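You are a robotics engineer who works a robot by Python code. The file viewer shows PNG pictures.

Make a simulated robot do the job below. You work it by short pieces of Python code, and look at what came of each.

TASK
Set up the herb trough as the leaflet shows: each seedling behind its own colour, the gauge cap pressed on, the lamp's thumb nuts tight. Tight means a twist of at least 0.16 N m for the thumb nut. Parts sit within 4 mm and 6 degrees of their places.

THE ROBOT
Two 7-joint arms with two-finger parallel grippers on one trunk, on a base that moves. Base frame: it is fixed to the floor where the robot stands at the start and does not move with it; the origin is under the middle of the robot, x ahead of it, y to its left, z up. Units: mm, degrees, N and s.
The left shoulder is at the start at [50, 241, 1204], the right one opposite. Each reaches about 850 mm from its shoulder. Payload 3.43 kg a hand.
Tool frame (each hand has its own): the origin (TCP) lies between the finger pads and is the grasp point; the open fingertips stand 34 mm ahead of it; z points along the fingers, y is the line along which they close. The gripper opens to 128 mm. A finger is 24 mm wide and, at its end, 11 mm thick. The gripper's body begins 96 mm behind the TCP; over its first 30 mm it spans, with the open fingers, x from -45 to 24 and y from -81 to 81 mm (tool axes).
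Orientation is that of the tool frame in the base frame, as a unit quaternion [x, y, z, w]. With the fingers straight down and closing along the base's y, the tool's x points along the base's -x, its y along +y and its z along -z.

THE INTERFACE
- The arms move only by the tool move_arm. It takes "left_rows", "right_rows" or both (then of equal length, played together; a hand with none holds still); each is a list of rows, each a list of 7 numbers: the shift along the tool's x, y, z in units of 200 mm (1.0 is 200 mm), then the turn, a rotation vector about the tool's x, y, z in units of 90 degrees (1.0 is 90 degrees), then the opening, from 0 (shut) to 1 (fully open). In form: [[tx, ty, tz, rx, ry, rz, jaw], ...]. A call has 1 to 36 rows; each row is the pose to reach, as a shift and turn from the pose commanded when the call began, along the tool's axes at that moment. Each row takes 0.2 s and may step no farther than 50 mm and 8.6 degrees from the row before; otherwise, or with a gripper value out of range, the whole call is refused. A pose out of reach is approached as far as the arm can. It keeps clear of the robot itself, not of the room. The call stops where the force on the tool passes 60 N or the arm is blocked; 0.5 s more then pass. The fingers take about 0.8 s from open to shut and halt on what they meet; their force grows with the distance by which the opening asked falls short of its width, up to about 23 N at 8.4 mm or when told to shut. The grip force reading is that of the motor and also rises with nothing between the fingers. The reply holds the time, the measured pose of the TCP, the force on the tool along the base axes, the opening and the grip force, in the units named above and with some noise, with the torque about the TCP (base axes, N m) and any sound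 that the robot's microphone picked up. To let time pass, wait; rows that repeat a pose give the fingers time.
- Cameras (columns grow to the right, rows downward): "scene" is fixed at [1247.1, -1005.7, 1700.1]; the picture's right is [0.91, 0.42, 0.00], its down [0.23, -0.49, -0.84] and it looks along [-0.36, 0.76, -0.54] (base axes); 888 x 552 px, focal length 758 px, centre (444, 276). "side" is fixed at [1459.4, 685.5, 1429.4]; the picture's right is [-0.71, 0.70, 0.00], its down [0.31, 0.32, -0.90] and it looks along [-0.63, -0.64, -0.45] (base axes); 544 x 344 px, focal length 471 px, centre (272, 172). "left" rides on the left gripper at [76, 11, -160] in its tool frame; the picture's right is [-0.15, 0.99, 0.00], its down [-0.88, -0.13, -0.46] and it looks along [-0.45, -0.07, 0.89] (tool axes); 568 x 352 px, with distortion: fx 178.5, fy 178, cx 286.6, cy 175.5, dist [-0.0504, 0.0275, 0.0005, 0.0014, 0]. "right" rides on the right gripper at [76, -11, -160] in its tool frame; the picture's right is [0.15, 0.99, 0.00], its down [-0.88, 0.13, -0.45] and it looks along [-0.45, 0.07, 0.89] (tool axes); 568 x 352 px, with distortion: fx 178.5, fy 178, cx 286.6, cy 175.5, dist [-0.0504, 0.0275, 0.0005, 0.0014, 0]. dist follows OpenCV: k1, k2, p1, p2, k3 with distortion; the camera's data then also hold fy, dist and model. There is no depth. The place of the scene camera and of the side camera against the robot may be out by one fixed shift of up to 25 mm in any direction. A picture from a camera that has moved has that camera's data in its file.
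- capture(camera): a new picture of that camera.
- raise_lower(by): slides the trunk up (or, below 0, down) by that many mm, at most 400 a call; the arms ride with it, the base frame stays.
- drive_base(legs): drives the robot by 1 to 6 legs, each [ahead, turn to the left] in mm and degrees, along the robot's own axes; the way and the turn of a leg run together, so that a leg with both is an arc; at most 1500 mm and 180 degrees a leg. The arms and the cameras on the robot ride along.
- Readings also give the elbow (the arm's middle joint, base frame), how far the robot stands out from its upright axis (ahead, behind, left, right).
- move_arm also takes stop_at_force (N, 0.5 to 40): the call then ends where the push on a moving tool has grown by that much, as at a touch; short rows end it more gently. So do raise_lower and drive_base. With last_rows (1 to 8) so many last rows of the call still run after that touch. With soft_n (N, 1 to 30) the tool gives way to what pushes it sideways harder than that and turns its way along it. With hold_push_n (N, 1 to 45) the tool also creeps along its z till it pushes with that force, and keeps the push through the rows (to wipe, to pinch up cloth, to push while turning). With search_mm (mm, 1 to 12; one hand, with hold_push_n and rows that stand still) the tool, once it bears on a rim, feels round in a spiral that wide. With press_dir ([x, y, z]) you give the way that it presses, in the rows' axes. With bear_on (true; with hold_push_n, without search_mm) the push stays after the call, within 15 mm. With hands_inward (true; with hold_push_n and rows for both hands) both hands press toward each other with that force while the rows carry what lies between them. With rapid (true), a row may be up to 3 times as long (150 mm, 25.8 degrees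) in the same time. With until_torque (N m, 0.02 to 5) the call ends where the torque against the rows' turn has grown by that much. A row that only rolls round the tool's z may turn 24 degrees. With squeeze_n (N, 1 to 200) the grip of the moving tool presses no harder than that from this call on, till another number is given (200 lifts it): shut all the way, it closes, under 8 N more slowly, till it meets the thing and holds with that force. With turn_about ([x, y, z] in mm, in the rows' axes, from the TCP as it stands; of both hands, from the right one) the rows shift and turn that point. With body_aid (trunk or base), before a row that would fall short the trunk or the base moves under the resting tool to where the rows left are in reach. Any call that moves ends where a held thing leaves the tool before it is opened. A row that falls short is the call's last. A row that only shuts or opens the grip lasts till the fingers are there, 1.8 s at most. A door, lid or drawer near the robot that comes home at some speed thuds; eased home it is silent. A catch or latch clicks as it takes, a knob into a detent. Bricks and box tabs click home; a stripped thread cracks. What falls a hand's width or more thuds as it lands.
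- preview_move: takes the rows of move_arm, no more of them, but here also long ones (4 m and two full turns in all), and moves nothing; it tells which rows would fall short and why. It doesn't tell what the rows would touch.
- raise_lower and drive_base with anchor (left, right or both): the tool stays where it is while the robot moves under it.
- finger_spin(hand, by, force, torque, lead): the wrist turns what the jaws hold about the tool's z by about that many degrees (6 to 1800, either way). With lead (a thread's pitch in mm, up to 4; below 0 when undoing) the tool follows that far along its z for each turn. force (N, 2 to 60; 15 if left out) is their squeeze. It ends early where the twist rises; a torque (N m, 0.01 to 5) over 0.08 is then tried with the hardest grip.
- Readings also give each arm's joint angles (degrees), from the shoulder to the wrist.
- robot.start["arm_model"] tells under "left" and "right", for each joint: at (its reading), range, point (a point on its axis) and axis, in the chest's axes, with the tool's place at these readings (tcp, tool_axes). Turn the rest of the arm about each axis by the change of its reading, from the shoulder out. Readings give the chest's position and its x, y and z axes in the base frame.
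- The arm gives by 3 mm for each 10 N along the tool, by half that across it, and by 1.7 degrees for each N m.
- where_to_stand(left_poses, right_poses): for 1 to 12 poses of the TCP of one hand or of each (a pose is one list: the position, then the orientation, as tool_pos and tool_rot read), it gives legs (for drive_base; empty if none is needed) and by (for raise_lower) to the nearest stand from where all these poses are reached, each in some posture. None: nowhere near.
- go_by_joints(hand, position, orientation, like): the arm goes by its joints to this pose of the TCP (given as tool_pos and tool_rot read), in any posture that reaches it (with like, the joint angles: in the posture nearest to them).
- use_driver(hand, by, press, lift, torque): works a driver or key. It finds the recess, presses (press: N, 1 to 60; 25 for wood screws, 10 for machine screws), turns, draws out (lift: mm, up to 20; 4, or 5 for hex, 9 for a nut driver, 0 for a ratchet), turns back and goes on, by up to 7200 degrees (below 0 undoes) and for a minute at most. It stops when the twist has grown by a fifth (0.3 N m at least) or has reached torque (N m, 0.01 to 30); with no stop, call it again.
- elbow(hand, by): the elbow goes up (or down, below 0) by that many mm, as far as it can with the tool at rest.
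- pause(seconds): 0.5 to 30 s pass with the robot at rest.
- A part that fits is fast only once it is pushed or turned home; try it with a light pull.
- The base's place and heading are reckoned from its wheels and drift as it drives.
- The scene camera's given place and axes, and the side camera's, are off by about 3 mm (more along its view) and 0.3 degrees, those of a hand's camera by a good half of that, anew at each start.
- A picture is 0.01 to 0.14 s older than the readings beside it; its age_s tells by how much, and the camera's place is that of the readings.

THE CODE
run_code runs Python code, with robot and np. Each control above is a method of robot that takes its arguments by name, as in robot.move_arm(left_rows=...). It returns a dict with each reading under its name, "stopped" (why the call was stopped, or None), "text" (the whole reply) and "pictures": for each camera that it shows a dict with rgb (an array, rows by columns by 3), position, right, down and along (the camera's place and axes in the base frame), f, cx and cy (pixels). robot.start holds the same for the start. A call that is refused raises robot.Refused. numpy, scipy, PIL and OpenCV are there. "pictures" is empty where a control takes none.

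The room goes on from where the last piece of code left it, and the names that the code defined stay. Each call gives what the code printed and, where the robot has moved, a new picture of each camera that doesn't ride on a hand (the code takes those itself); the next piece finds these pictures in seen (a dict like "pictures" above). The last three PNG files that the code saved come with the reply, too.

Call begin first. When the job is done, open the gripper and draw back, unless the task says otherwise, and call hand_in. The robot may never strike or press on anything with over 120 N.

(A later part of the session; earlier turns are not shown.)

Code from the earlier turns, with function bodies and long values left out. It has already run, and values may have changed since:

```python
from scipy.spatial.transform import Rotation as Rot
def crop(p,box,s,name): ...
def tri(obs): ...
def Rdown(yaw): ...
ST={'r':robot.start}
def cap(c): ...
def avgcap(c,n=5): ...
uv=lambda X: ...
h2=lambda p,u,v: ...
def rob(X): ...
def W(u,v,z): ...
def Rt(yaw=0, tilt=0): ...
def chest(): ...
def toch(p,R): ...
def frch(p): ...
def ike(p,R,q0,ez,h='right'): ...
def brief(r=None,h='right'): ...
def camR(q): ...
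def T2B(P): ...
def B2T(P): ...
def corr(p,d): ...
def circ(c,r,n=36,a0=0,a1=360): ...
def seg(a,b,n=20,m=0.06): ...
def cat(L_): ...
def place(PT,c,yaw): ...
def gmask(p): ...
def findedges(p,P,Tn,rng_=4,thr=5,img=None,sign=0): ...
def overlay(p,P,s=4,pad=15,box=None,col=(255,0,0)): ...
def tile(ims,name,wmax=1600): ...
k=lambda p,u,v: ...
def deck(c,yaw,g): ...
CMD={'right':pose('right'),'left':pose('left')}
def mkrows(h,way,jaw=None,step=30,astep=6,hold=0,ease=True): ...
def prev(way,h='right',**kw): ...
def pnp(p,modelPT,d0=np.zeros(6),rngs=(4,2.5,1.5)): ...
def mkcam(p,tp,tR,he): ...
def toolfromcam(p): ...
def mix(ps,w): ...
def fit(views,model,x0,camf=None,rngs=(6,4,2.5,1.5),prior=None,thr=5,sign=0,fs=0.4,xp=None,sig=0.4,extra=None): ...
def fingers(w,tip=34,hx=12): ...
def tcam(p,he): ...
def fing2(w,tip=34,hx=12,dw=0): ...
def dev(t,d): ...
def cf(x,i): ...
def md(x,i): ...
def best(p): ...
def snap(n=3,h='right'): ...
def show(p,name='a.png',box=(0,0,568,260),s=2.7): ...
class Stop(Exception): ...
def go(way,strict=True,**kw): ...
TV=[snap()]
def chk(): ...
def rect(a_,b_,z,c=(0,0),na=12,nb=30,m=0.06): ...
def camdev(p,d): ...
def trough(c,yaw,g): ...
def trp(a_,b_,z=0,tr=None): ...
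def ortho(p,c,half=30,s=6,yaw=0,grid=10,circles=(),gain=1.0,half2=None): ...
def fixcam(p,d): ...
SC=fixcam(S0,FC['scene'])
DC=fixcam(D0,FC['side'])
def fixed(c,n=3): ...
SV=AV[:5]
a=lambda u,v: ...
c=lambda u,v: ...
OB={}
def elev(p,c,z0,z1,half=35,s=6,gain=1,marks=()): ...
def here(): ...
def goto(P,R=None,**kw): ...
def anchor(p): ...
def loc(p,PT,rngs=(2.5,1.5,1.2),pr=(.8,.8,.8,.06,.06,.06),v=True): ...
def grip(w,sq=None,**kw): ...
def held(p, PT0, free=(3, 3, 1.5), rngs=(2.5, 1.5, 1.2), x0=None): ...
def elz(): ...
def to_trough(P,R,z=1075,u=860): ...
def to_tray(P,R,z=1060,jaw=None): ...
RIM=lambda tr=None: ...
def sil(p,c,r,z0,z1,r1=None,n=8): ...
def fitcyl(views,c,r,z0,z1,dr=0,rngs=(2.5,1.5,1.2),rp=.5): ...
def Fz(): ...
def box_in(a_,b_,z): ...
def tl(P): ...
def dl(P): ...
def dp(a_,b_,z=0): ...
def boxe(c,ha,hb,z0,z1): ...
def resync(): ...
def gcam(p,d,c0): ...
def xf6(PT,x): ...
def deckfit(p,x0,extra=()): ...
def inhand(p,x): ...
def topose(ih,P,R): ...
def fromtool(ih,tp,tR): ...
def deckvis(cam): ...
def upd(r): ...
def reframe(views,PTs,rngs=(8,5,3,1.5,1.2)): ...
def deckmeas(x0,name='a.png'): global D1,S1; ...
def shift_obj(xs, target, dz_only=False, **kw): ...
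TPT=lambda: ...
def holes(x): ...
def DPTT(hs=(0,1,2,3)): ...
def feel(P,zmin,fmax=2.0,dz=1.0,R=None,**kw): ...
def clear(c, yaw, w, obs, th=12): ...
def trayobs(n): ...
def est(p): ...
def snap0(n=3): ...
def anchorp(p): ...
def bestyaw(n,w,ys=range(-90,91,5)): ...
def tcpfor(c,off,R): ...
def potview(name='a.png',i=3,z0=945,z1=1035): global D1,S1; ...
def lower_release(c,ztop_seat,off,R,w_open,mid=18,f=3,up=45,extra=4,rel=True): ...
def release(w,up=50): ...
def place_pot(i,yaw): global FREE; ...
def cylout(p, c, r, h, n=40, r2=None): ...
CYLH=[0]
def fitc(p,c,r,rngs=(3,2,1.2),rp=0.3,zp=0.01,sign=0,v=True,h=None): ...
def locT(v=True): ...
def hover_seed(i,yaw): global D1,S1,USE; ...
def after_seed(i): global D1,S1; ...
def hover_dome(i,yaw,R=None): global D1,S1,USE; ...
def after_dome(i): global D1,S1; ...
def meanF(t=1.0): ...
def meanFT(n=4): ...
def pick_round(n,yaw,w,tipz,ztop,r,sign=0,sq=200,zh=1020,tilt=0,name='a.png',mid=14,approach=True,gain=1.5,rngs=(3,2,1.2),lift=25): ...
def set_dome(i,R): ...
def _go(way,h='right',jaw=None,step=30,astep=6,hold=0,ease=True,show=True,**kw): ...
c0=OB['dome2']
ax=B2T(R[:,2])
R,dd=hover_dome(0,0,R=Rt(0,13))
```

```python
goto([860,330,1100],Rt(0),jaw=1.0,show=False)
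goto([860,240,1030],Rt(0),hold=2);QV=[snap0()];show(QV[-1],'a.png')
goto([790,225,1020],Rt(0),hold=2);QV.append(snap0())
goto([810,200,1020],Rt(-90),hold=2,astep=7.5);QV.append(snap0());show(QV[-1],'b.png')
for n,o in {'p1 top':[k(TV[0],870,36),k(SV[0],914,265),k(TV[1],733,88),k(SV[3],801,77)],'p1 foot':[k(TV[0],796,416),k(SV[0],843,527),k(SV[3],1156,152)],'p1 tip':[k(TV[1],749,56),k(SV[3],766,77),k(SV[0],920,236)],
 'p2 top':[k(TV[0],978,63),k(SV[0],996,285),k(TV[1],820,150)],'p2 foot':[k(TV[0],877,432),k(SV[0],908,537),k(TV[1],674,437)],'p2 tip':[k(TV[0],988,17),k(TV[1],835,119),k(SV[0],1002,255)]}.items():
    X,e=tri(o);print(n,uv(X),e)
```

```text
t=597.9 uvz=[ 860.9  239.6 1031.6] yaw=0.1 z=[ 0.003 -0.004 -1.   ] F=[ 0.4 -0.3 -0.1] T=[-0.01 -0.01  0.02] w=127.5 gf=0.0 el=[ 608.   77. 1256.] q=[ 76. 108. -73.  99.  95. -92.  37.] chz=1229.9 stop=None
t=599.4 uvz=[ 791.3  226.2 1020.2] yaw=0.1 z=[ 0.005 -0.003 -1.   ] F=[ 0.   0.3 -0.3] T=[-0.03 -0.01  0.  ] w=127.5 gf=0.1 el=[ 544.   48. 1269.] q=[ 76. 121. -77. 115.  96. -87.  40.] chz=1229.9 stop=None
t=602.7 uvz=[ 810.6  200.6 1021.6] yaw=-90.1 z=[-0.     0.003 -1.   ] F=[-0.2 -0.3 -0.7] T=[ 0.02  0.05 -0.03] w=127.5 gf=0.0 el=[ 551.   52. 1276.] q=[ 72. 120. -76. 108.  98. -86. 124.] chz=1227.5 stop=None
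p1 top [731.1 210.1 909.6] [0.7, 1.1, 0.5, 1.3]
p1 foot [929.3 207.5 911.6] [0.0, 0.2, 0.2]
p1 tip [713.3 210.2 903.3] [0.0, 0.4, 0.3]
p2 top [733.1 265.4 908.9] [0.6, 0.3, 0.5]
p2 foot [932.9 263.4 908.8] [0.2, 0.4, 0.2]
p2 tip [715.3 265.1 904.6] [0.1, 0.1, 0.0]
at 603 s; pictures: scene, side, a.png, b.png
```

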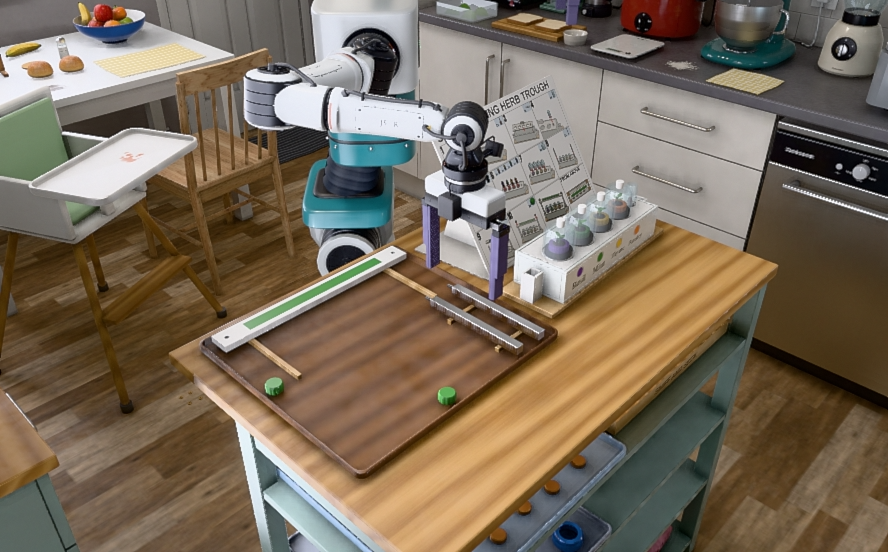

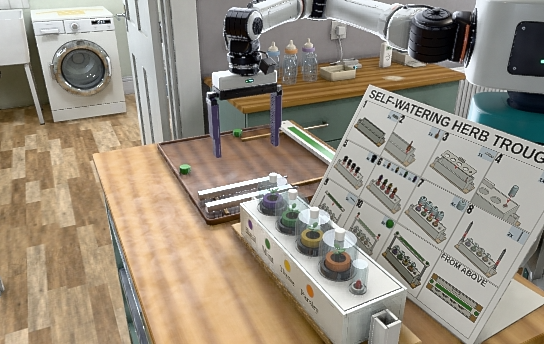

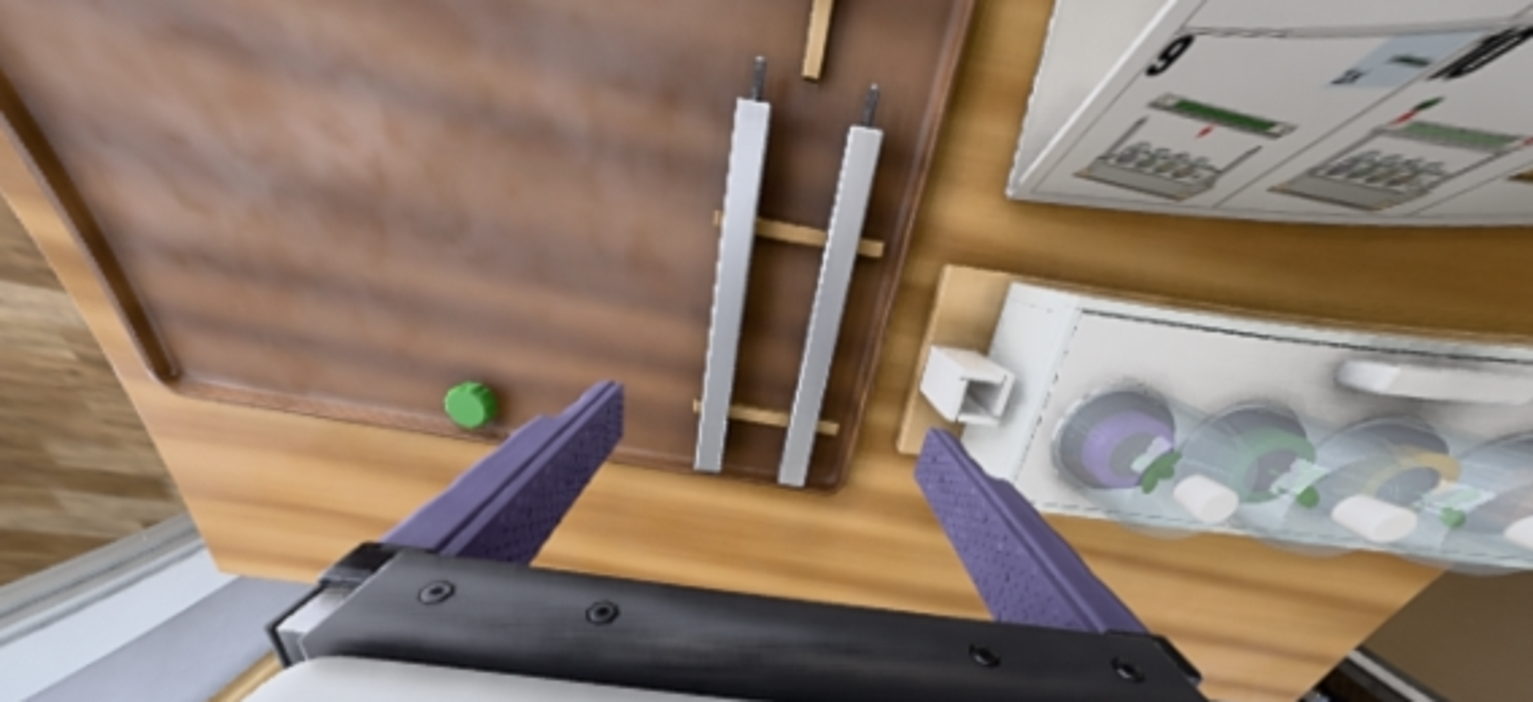

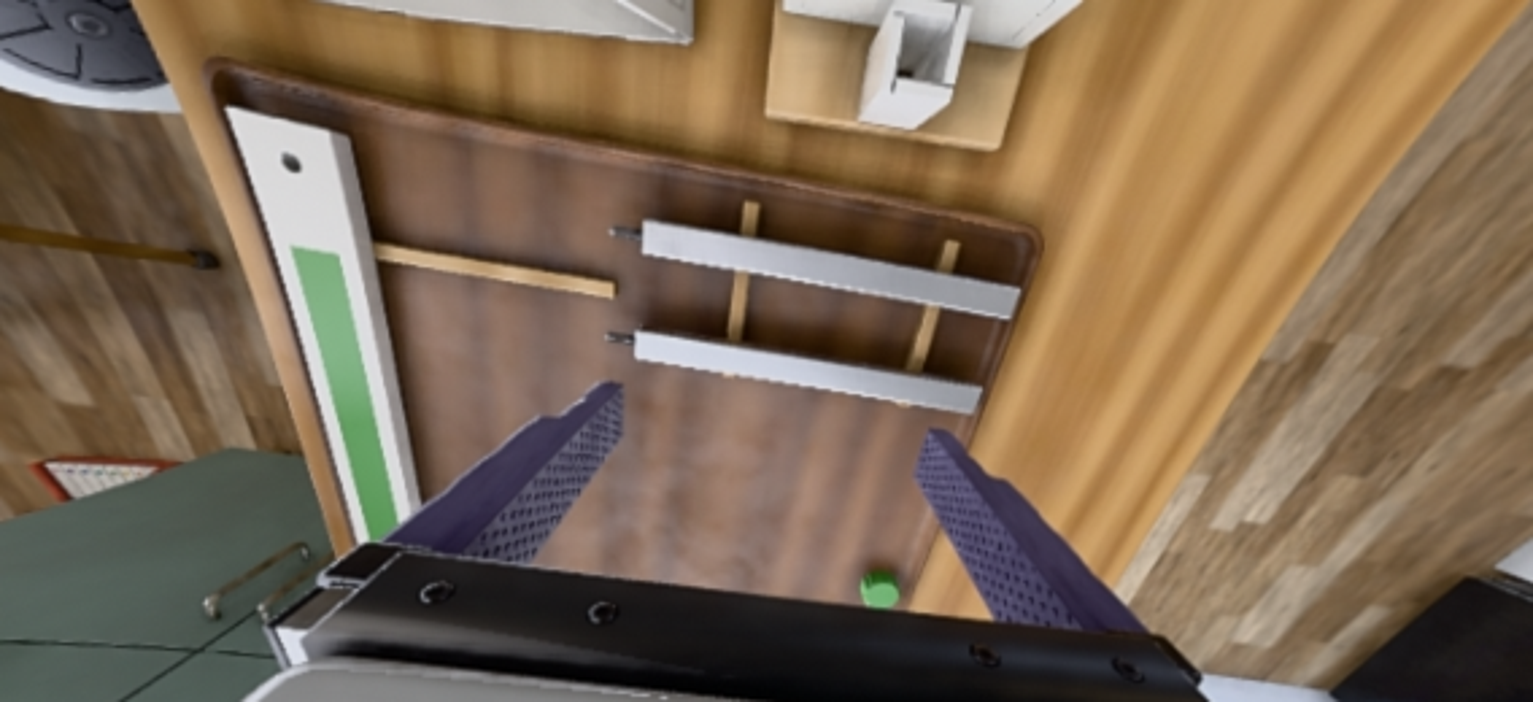

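```python
def postm(x): return place(rect(100,8,0,na=30,nb=4,m=0.15),x[:3],x[3])
def postout(p,c,yaw):
    # outline of a lying post: top face centre c
    cam=Rot.from_euler('z',-yaw,degrees=True).apply(B2T(p['position'])-c);L_=[]
    for s_ in(-1,1): L_.append(seg([-100,8*s_,-16*(cam[1]*s_>8)],[100,8*s_,-16*(cam[1]*s_>8)],26,.05));L_.append(seg([100*s_,-8,0],[100*s_,8,0],5,.15))
    return place(cat(L_),c,yaw)
PO={}
for n,c0 in(('p1',[831,209,909.3]),('p2',[833,264.3,909.3])):
    x,e=fit(QV,lambda x,i:postm(x),np.r_[c0,-0.6],rngs=(2,1.5,1.2));PO[n]=x;print(n,x.round(2),e)
tile([overlay(q,cat([postm(PO[n]) for n in PO])[0],4.5) for q in QV],'a.png')
goto([830,290,1100],Rt(25),astep=7.5)
r=upd(robot.drive_base(legs=[[0,-26]]));brief(r);print(r['robot x, y, heading']);resync()
goto([850,300,1090],Rt(0),hold=2)
USE=[];V2=[snap0()]
goto([880,400,1080],Rt(0),hold=2);V2.append(snap0())
overlay(V2[-1],TPT()[0],4).save('b.png')
```

```text
p1 [829.95 207.83 908.34  -1.08] [(68, 0.3), (66, 0.31), (68, 0.22)]
p2 [832.2  263.77 907.24  -1.07] [(68, 0.43), (64, 0.28), (64, 0.23)]
t=606.8 uvz=[ 829.8  290.4 1101.3] yaw=24.9 z=[-0.002 -0.001 -1.   ] F=[ 0.8 -0.7  0.9] T=[-0.03 -0.01  0.01] w=127.5 gf=0.0 el=[ 626.   88. 1256.] q=[  75.  104.  -59.  105.   98. -106.   24.] chz=1229.7 stop=None
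t=608.6 uvz=[ 692.2   54.7 1100.2] yaw=-0.6 z=[-0.002 -0.    -1.   ] F=[-0.4 -0.1  0.3] T=[0.   0.03 0.02] w=127.5 gf=0.1 el=[ 420.  -41. 1254.] q=[  75.  104.  -59.  105.   98. -105.   24.] chz=1229.7 stop=None
[np.float64(373.67976673499277), np.float64(377.55774270408085), np.float64(1.903273660205415)]
t=612.0 uvz=[ 849.9  298.5 1092.4] yaw=-0.3 z=[ 0.001  0.004 -1.   ] F=[ 0.3 -0.1  0. ] T=[-0.01 -0.01  0.  ] w=127.5 gf=0.1 el=[ 637.  106. 1236.] q=[  88.   53.  -70.   80.   86. -108.   46.] chz=1232.8 stop=None
t=614.1 uvz=[ 879.7  397.9 1084.5] yaw=-0.3 z=[ 0.003  0.005 -1.   ] F=[-0.1  0.2  0. ] T=[ 0.01 -0.01 -0.03] w=127.5 gf=0.1 el=[ 676.  195. 1242.] q=[  92.   36.  -76.   64.   85. -105.   48.] chz=1229.3 stop=None
at 614 s; pictures: scene, side, a.png, b.png
```

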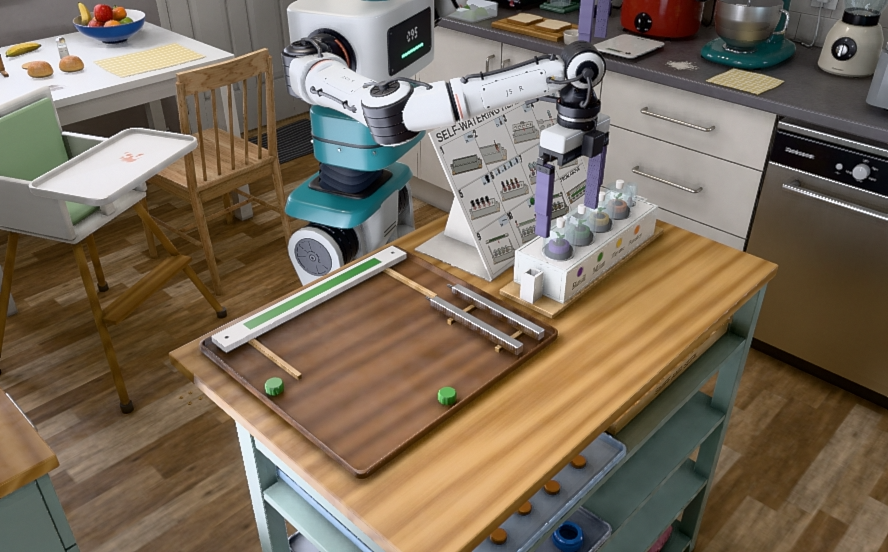

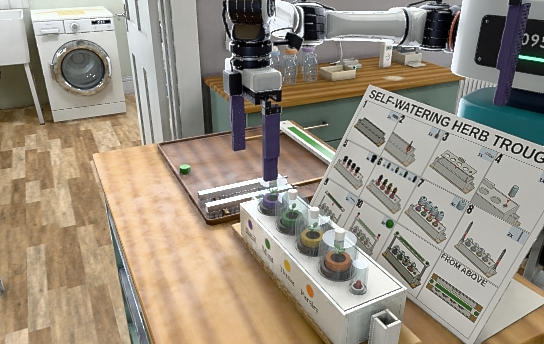

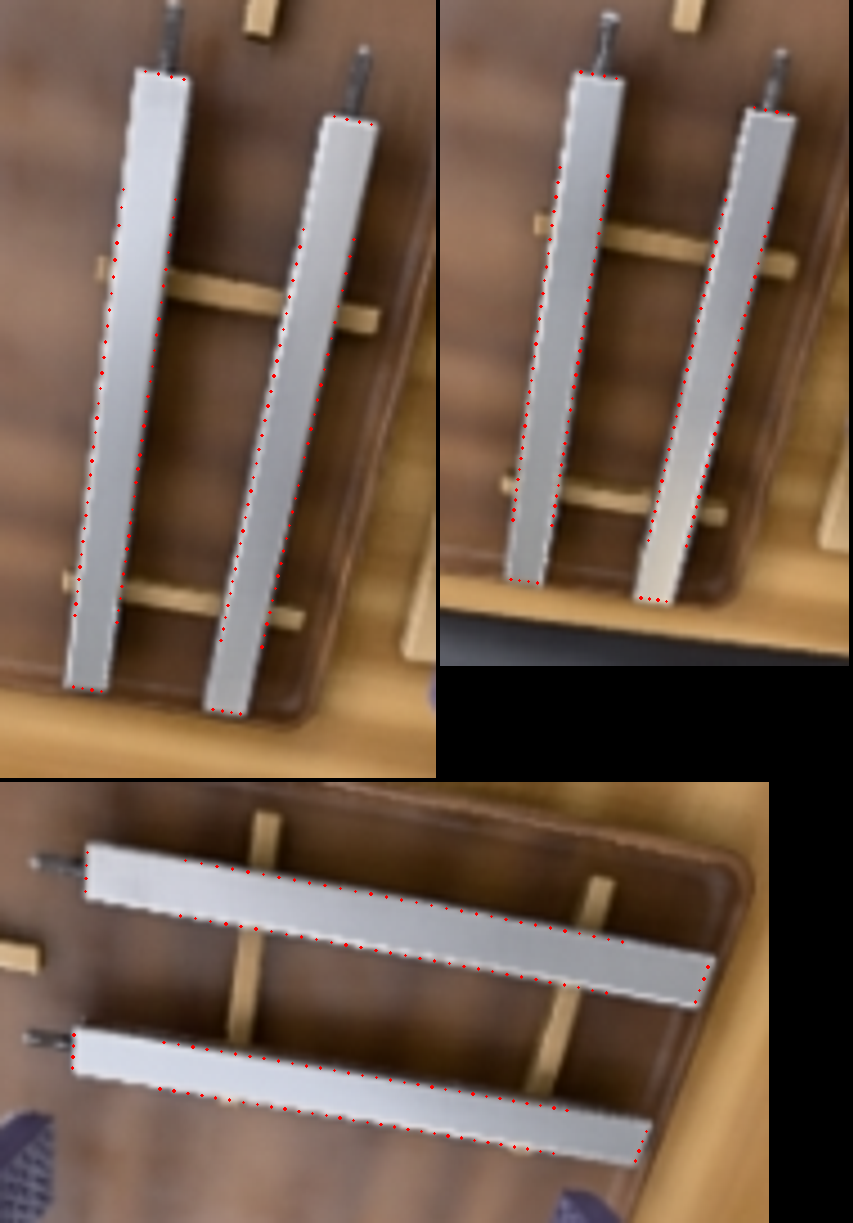

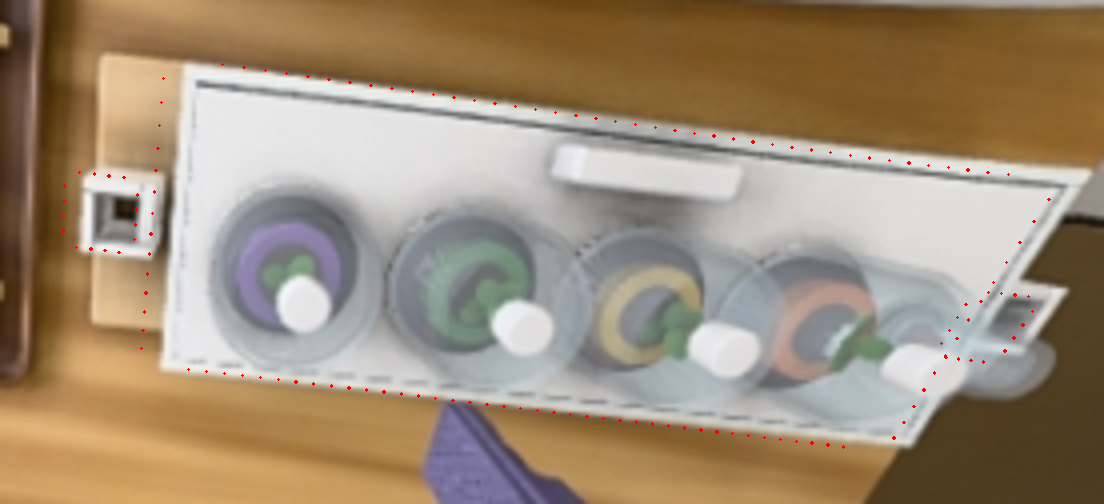

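```python
goto([915,500,1090],Rt(0),hold=2);V2.append(snap0())
V2=reframe(V2[1:],[TPT()]*2,rngs=(9,6,3,1.5,1.2))
overlay(V2[-1],TPT()[0],4).save('b.png')
for o,n in (([k(SV[0],1090,322),k(TV[0],1103,137),k(TV[1],921,255),k(SV[2],1085,473)],'leaflet foot'),([(DC,300+383.5/5.5-.5,75+52.5/5.5-.5),(SC,400+140.5/5-.5,60+365.5/5-.5)],'leaflet top')):
    X,e=tri(o);print(n,uv(X),e)
SOCK={'L':trp(0,188,-11),'R':trp(0,-188,-11)};print(SOCK)
q=np.array(ST['r']['right_joint angles'],float)
def tipto(P,R): return np.array(P,float)-34*B2T(R[:,2])
path=[('a',[850,200,1050],Rt(0,0)),('b',[830,200,1000],Rt(0,30)),('pre',[772,208,950],Rt(0,45)),('pick',[772,208,899],Rt(0,45)),('up',[800,190,1000],Rt(0,45)),('up2',[830,170,1100],Rt(0,45)),('turn',[850,170,1130],Rt(-45,22)),('turn2',[850,170,1140],Rt(-90,0)),('upright',[850,250,1150],Rt(-90,-45)),('R',[845,347,1130],Rt(-90,-45)),('Rin',[845,347,1050],Rt(-90,-45)),('mid',[845,500,1210],Rt(-90,-45)),('L',[836,723,1210],Rt(-90,-45)),('Lin',[836,723,1050],Rt(-90,-45))]
for n,P,R in path:
    q,e,el=ike(T2B(tipto(P,R)),R,q,40);print(n,q.round(),round(e,1),el)
```

```text
t=616.0 uvz=[ 916.9  498.8 1092.4] yaw=-0.3 z=[ 0.001  0.004 -1.   ] F=[-0.4  0.7 -0.3] T=[-0.06 -0.02  0.01] w=127.5 gf=0.1 el=[ 666.  347. 1271.] q=[  97.    8.  -77.   23.   80. -102.   35.] chz=1229.2 stop=None
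reframe [-3.56 -5.04 -0.87 -0.83] [(128, 0.2), (137, 0.15)]
leaflet foot [746.6 354.9 882.9] [0.5, 0.8, 0.9, 2.0]
leaflet top [ 597.   340.9 1144.1] [0.9, 0.9]
{'L': array([836.31642385, 722.53653118, 949.40582576]), 'R': array([845.66786625, 346.65283837, 949.40582576])}
a [ 106.   64.  -96.   78.   95. -100.   33.] 0.0 [ 591.9   54.6 1268.4]
b [ 144.   88. -144.  121.   67.  -71.   56.] 0.2 [ 491.4  -20.9 1238.3]
pre [ 32. 101. -60. 141.  23. -56.  91.] 1.6 [ 453.3  -32.5 1268. ]
pick [-16. 100. -26. 137.   9. -55. 107.] 0.0 [ 493.1  -17.4 1268.3]
up [ 52. 103. -65. 138.  41. -56.  76.] 0.0 [ 429.8  -38.5 1268.5]
up2 [ 59. 103. -50. 130.  66. -65.  55.] 0.0 [ 424.7  -39.6 1268.4]
turn [ 105.   67.  -82.   95.   75. -111.   85.] 0.0 [ 581.6   43.8 1268.3]
turn2 [ 114.   62.  -92.   69.   94. -112.  117.] 0.1 [ 593.    63.1 1296.1]
upright [112.  72. -99.  64. 135. -92. 107.] 0.0 [ 560.3   24.6 1268.4]
R [ 109.   69. -100.   78.  135.  -78.  117.] 0.0 [ 574.1   36.7 1268.4]
Rin [ 113.   69. -119.   80.  142.  -66.  106.] 0.0 [ 571.5   34.3 1268.4]
mid [ 99.  48. -71.  74. 118. -82. 141.] 0.0 [ 642.8  130.3 1268.5]
L [ 96.  11. -60.  50.  97. -79. 149.] 0.0 [ 666.9  321.8 1268.4]
Lin [  99.   19. -104.   62.  131.  -47.  138.] 0.0 [ 672.1  281.6 1268.3]
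at 616 s; pictures: scene, side, b.png
```

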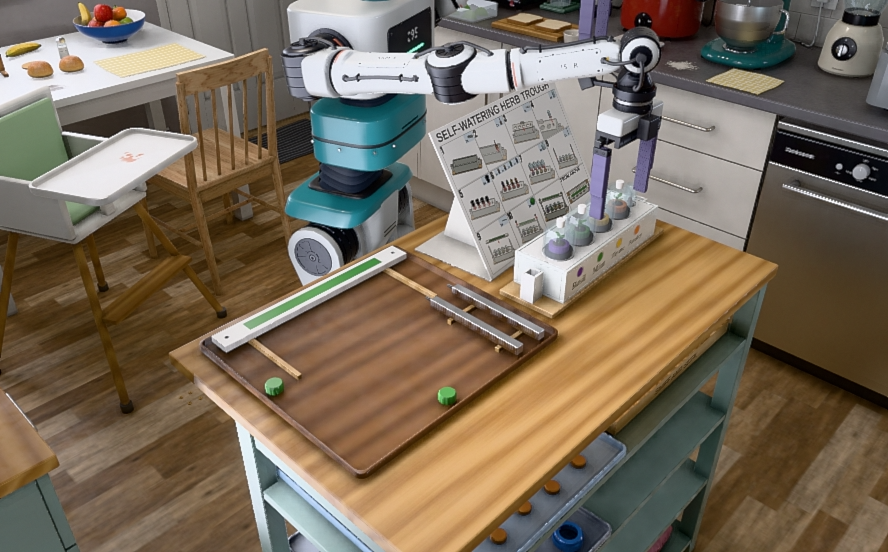

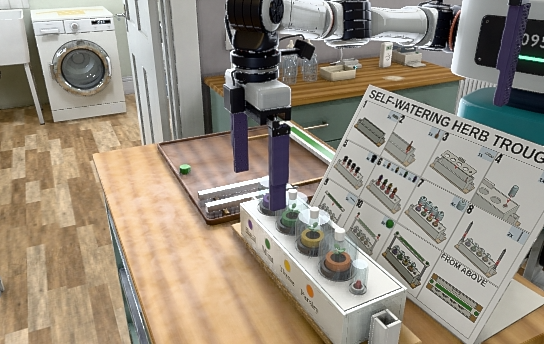

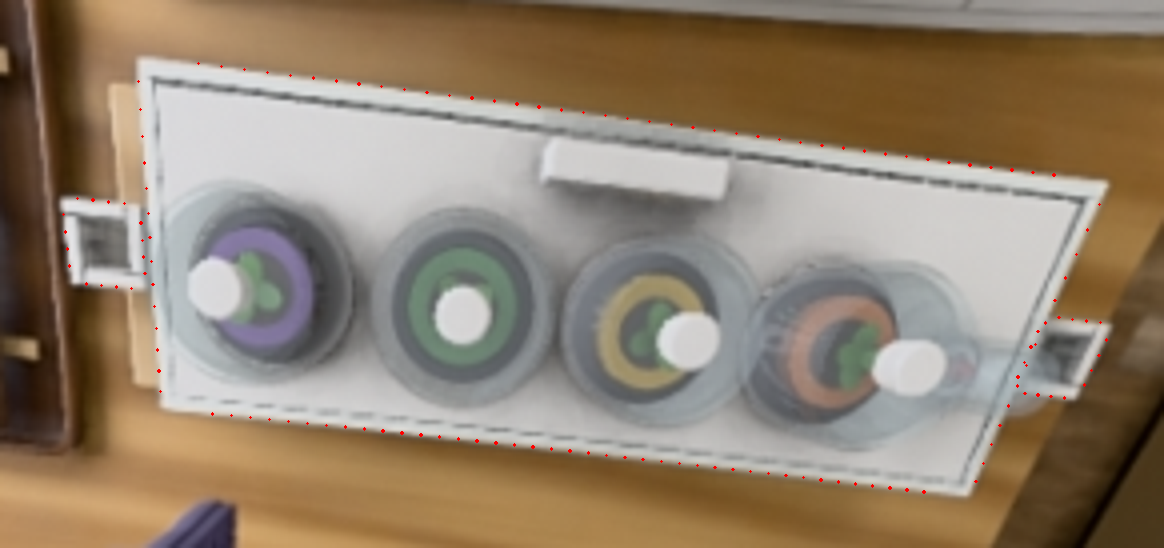

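```python
go([(T2B([860,400,1100]),Rt(0)),(T2B([860,190,1080]),Rt(0))],jaw=40/128)
TP=40
def postgrip(n,back=0,d=42):
    x=PO[n];a_=np.radians(x[3]);c=x[:3]+np.array([np.cos(a_),np.sin(a_),0])*(d-100)+[0,0,-10];R=Rt(x[3],TP)
    return tipto(c,R)+[0,0,back],R
P,R=postgrip('p1',60)
way=[(T2B([830,200,1040]),Rt(0,20)),(T2B(P+[10,0,20]),R),(T2B(P),R)]
prev(way+[(T2B(postgrip('p1')[0]),R)])
go(way,hold=2)
p=snap0();overlay(p,cat([postm(PO[n]) for n in PO])[0],4,box=(150,60,450,230)).save('a.png')
```

```text
t=619.6 uvz=[ 863.1  188.9 1082.4] yaw=-0.3 z=[ 0.002  0.    -1.   ] F=[-0.2 -0.6  0.4] T=[ 0.02 -0.    0.04] w=40.2 gf=0.1 el=[ 603.   60. 1235.] q=[  90.   63.  -74.   74.   86. -106.   30.] chz=1230.4 stop=None
every row is in reach
t=622.6 uvz=[749.8 207.4 984. ] yaw=-1.1 z=[ 0.644 -0.006 -0.765] F=[ 0.3 -0.1 -0.8] T=[ 0.03 -0.04 -0.01] w=40.2 gf=0.1 el=[ 439.  -37. 1237.] q=[ 69.  99. -86. 140.  39. -62.  78.] chz=1226.8 stop=None
at 623 s; pictures: scene, side, a.png
```

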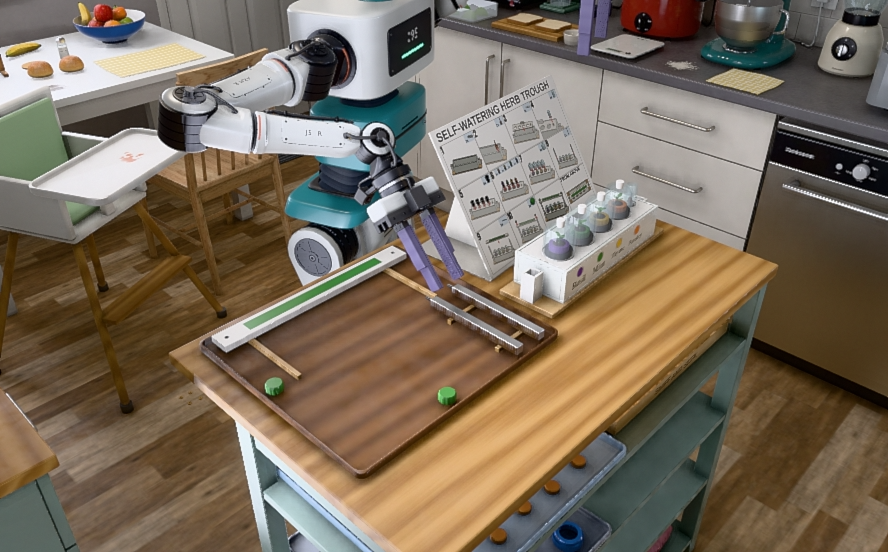

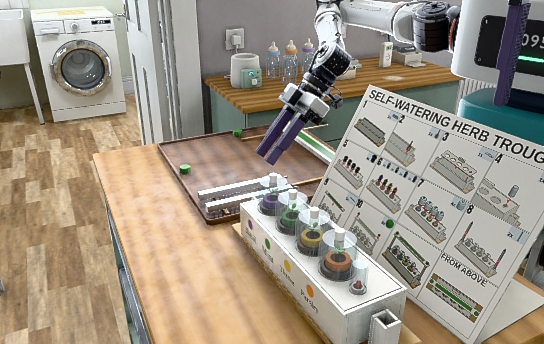

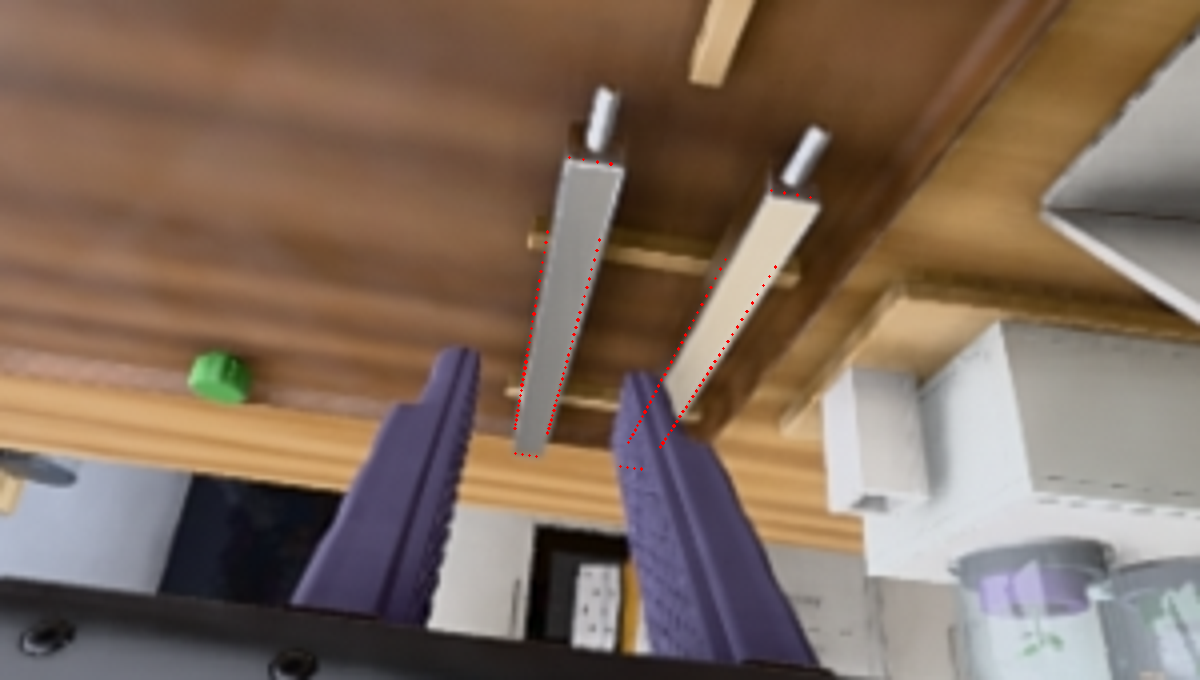

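```python
def postm(x): return place(cat([seg([-100,s_*8,0],[100,s_*8,0],30,.03) for s_ in(-1,1)]+[seg([s_*100,-8,0],[s_*100,8,0],5,.2) for s_ in(-1,1)]),x[:3],x[3])
def refit_post(n,p):
    x,e=fit([p],lambda x,i:postm(x),np.r_[PO[n][:2],908.7,PO[n][3]],prior=[2,2,0.3,0.3],rngs=(2,1.5,1.2));PO[n]=x;print(n,x.round(2),e)
def pick_post(n):
    p=snap0();refit_post(n,p);anchorp(p)
    P,R=postgrip(n,22);goto(P,R,hold=2,show=False);p=snap0();refit_post(n,p);anchorp(p)
    P,R=postgrip(n);r=goto(P,R,hold=2,stop_at_force=4,step=5,ease=False)
    if r['stopped']: raise Stop('touch')
    p=snap0();refit_post(n,p);anchorp(p);e=postgrip(n)[0]-here();print('err',e.round(1))
    if abs(e[1])>0.7 or abs(e[2])>1.2: goto(postgrip(n)[0],R,hold=2,show=False);p=snap0();refit_post(n,p);anchorp(p)
    grip(0,200);p0=snap0();refit_post(n,p0)
    h=here();goto(h+[0,0,25],step=6,hold=2);p=snap0()
    return p0,p
p0,p=pick_post('p1')
box=(220,90,360,220)
tile([overlay(p0,postm(PO['p1'])[0],5.5,box=box),overlay(p,postm(PO['p1']+np.r_[B2T(p['tp']-p0['tp']),0])[0],5.5,box=box)],'a.png')
```

```text
p1 [829.86 208.88 908.8   -1.28] [(70, 0.24)]
p1 [829.63 208.98 909.1   -1.35] [(70, 0.28)]
t=625.1 uvz=[752.2 208.9 925.1] yaw=-1.2 z=[ 0.644 -0.009 -0.765] F=[0.  0.2 0.3] T=[ 0.02 -0.   -0.01] w=40.2 gf=0.1 el=[ 467.  -28. 1229.] q=[ 62.  93. -92. 135.  24. -58.  87.] chz=1226.8 stop=None
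p1 [829.65 207.66 908.84  -1.46] [(70, 0.25)]
err [-1.8  0.4  0.1]
t=626.5 uvz=[752.2 209.2 925.1] yaw=-1.5 z=[ 0.644 -0.012 -0.765] F=[-0.4  0.5 -1.1] T=[ 0.02 -0.02  0.05] w=15.1 gf=23.0 el=[ 467.  -32. 1224.] q=[ 62.  93. -92. 136.  24. -59.  88.] chz=1226.8 stop=None
p1 [830.06 208.08 908.72  -1.49] [(21, 0.09)]
t=628.4 uvz=[750.9 209.7 950.7] yaw=-1.7 z=[ 0.644 -0.014 -0.765] F=[-0.3 -0.6 -1.3] T=[-0.02  0.02  0.03] w=15.0 gf=22.9 el=[ 459.  -33. 1230.] q=[ 64.  95. -89. 138.  30. -60.  84.] chz=1226.8 stop=None
at 628 s; pictures: scene, side, a.png
```

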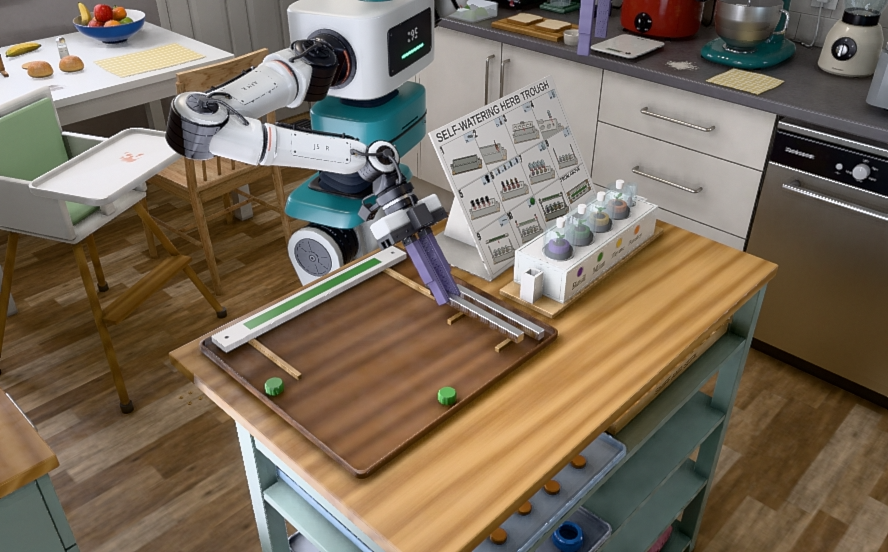

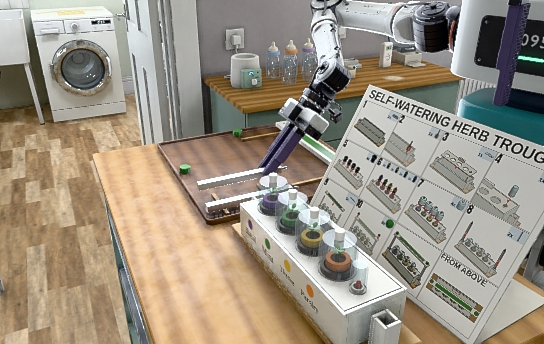

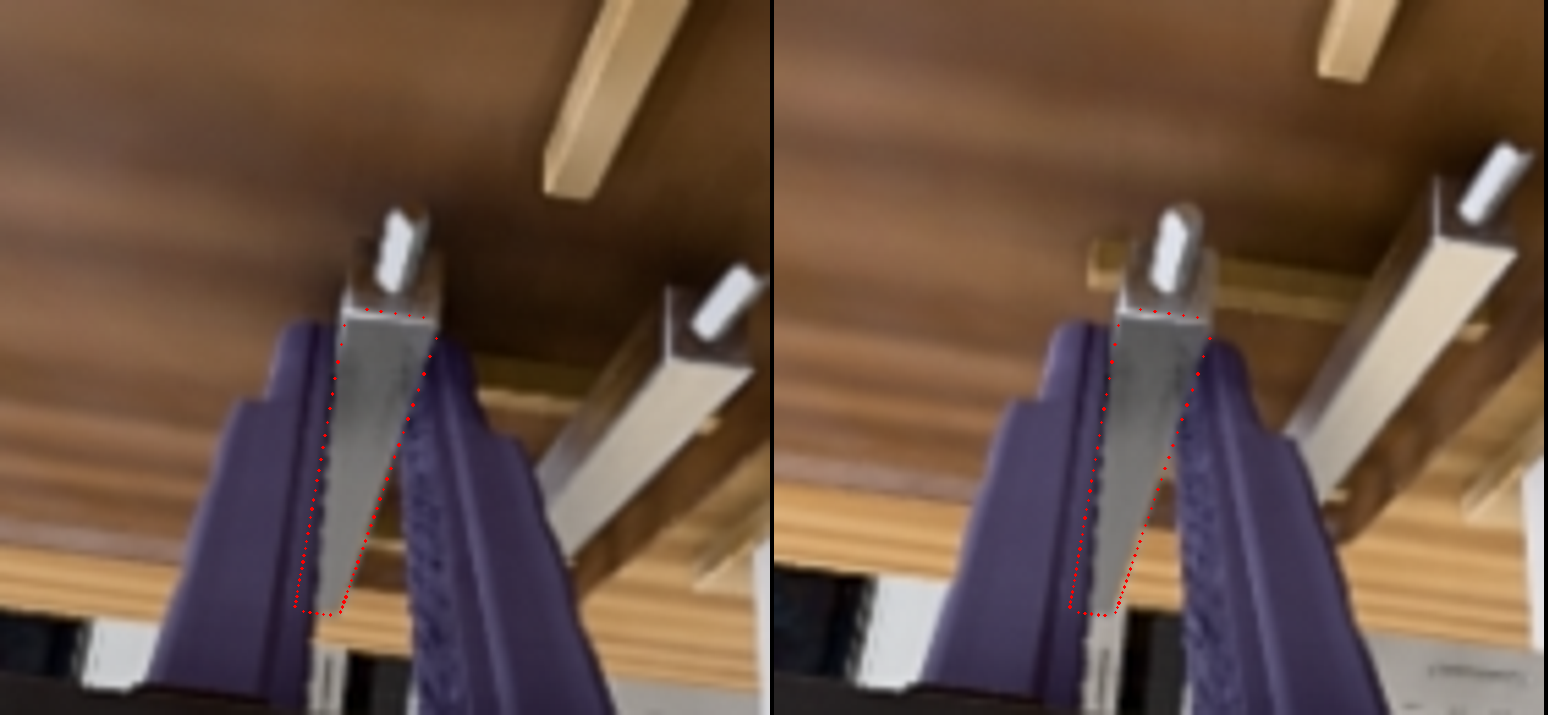

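```python
import inspect
print(here()); print(CMD)
```

```text
[751.64604861 209.29983776 949.82961175]
{'right': (array([779.53507926, -33.21542821, 949.82961175]), array([[-0.72275842,  0.33138928,  0.60646633],
       [ 0.25385891,  0.94349412, -0.21301292],
       [-0.64278761,  0.        , -0.76604444]])), 'left': (array([ 863.53000204,  530.31213452, 1255.6646417 ]), array([[-0.99980773, -0.01960873,  0.        ],
       [-0.01960873,  0.99980773,  0.        ],
       [ 0.        ,  0.        , -1.        ]]))}
at 628 s; pictures: none, as the robot has not moved
```

```python
S=fixed('scene');D=fixed('side')
crop(S,(0,0,888,552),1.5,'a.png');crop(D,(0,0,544,344),2.4,'b.png');show(p,'c.png',(0,0,568,352),2.2)
brief()
```

```text
t=628.4 uvz=[750.9 209.7 950.7] yaw=-1.7 z=[ 0.644 -0.014 -0.765] F=[-0.3 -0.6 -1.3] T=[-0.02  0.02  0.03] w=15.0 gf=22.9 el=[ 459.  -33. 1230.] q=[ 64.  95. -89. 138.  30. -60.  84.] chz=1226.8 stop=None
at 628 s; pictures: a.png, b.png, c.png
```

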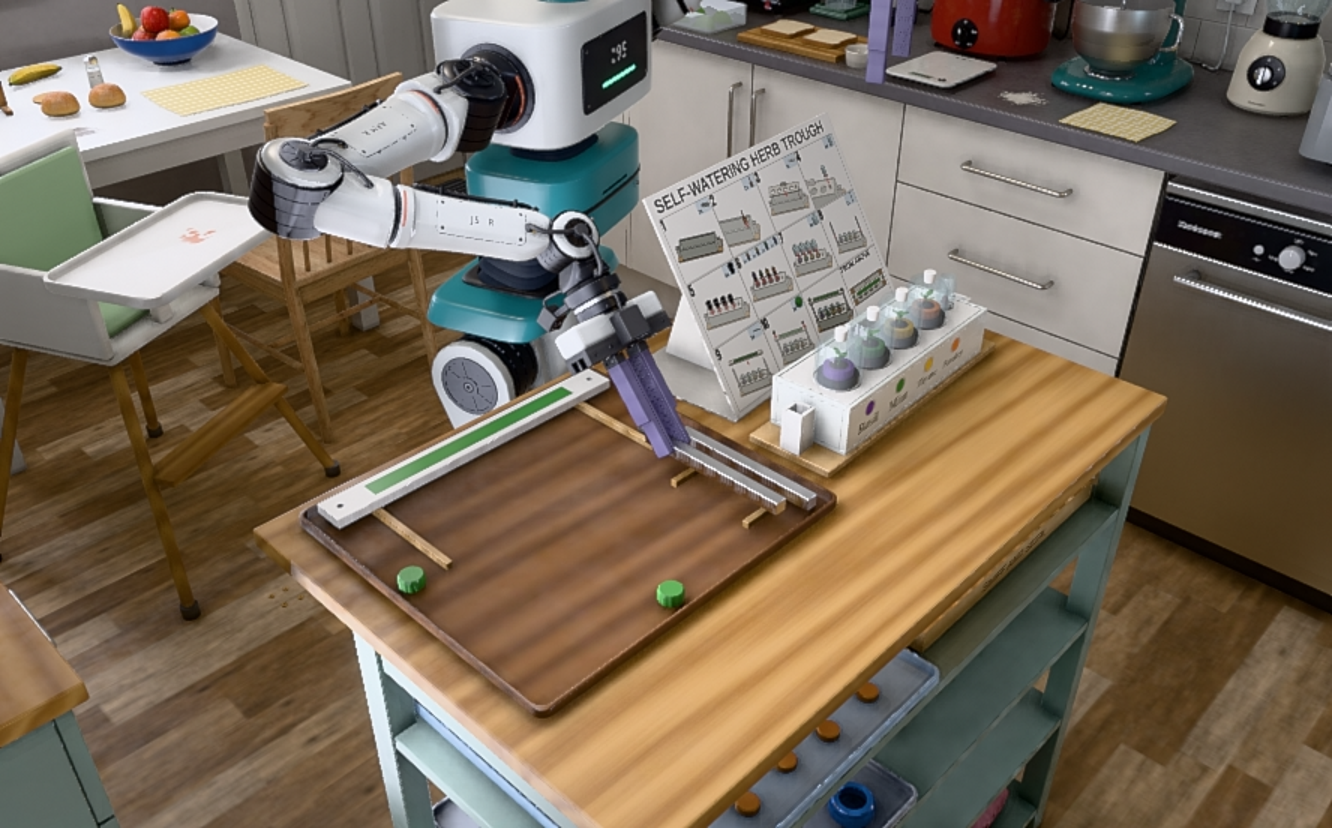

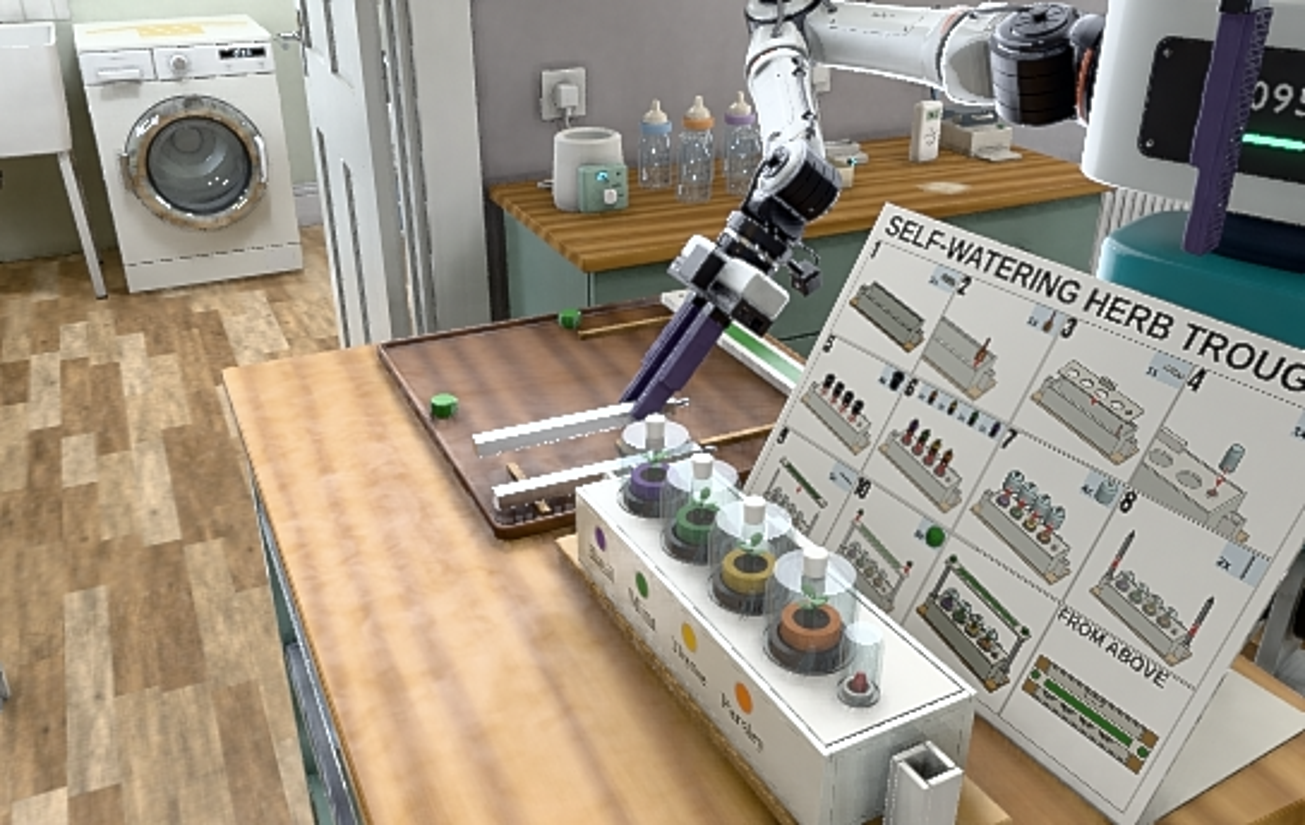

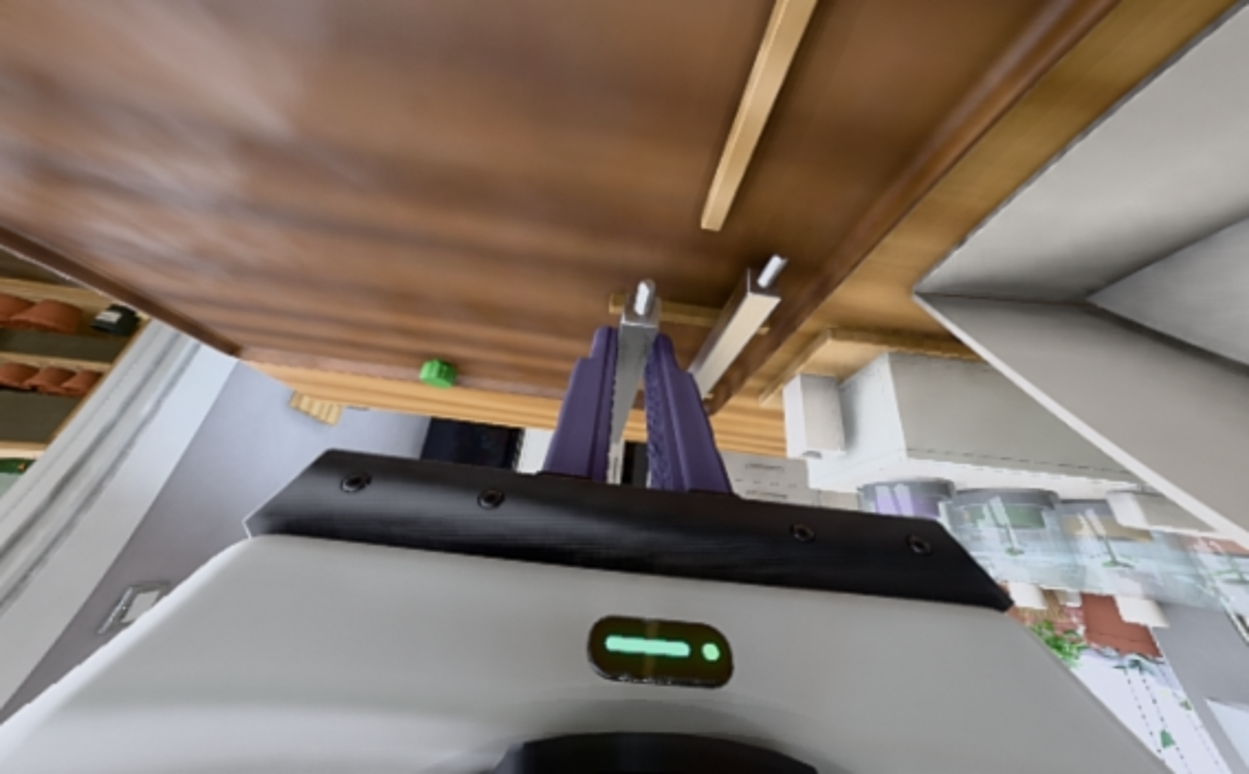

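```python
def postpose(x):
    a=np.radians(x[3]);e=np.array([np.cos(a),np.sin(a),0]);f=np.array([-np.sin(a),np.cos(a),0])
    R=np.stack([f,np.cross(-e,f),-e],1)
    return np.r_[x[:3]+100*e-[0,0,8],np.degrees(Rot.from_matrix(R).as_rotvec())]
IH=inhand(p0,postpose(PO['p1']));print(IH)
R0=Rt(0,40)
way=[(T2B(tipto((800,190,1000),R0)),R0),(T2B(tipto((830,170,1100),R0)),R0)]
prev(way)
r=go(way,step=20)
way=[(T2B(tipto((850,170,1140),Rt(-45,20))),Rt(-45,20)),(T2B(tipto((850,170,1140),Rt(-90,0))),Rt(-90,0))]
prev(way)
```

```text
(array([-121.03535075,    0.27938214,  133.57828641]), array([[ 0.00235964,  0.64360406,  0.76535498],
       [ 0.99999139, -0.00413031,  0.00039022],
       [ 0.0034123 ,  0.76534747, -0.64360827]]))
every row is in reach
t=631.8 uvz=[ 807.3  171.3 1128.4] yaw=0.0 z=[ 0.644 -0.001 -0.765] F=[-0.1 -0.4 -0.7] T=[-0.    0.07  0.  ] w=15.0 gf=23.7 el=[ 447.  -38. 1238.] q=[ 79.  97. -62. 125.  71. -76.  49.] chz=1223.9 stop=None
every row is in reach
at 632 s; pictures: scene, side
```

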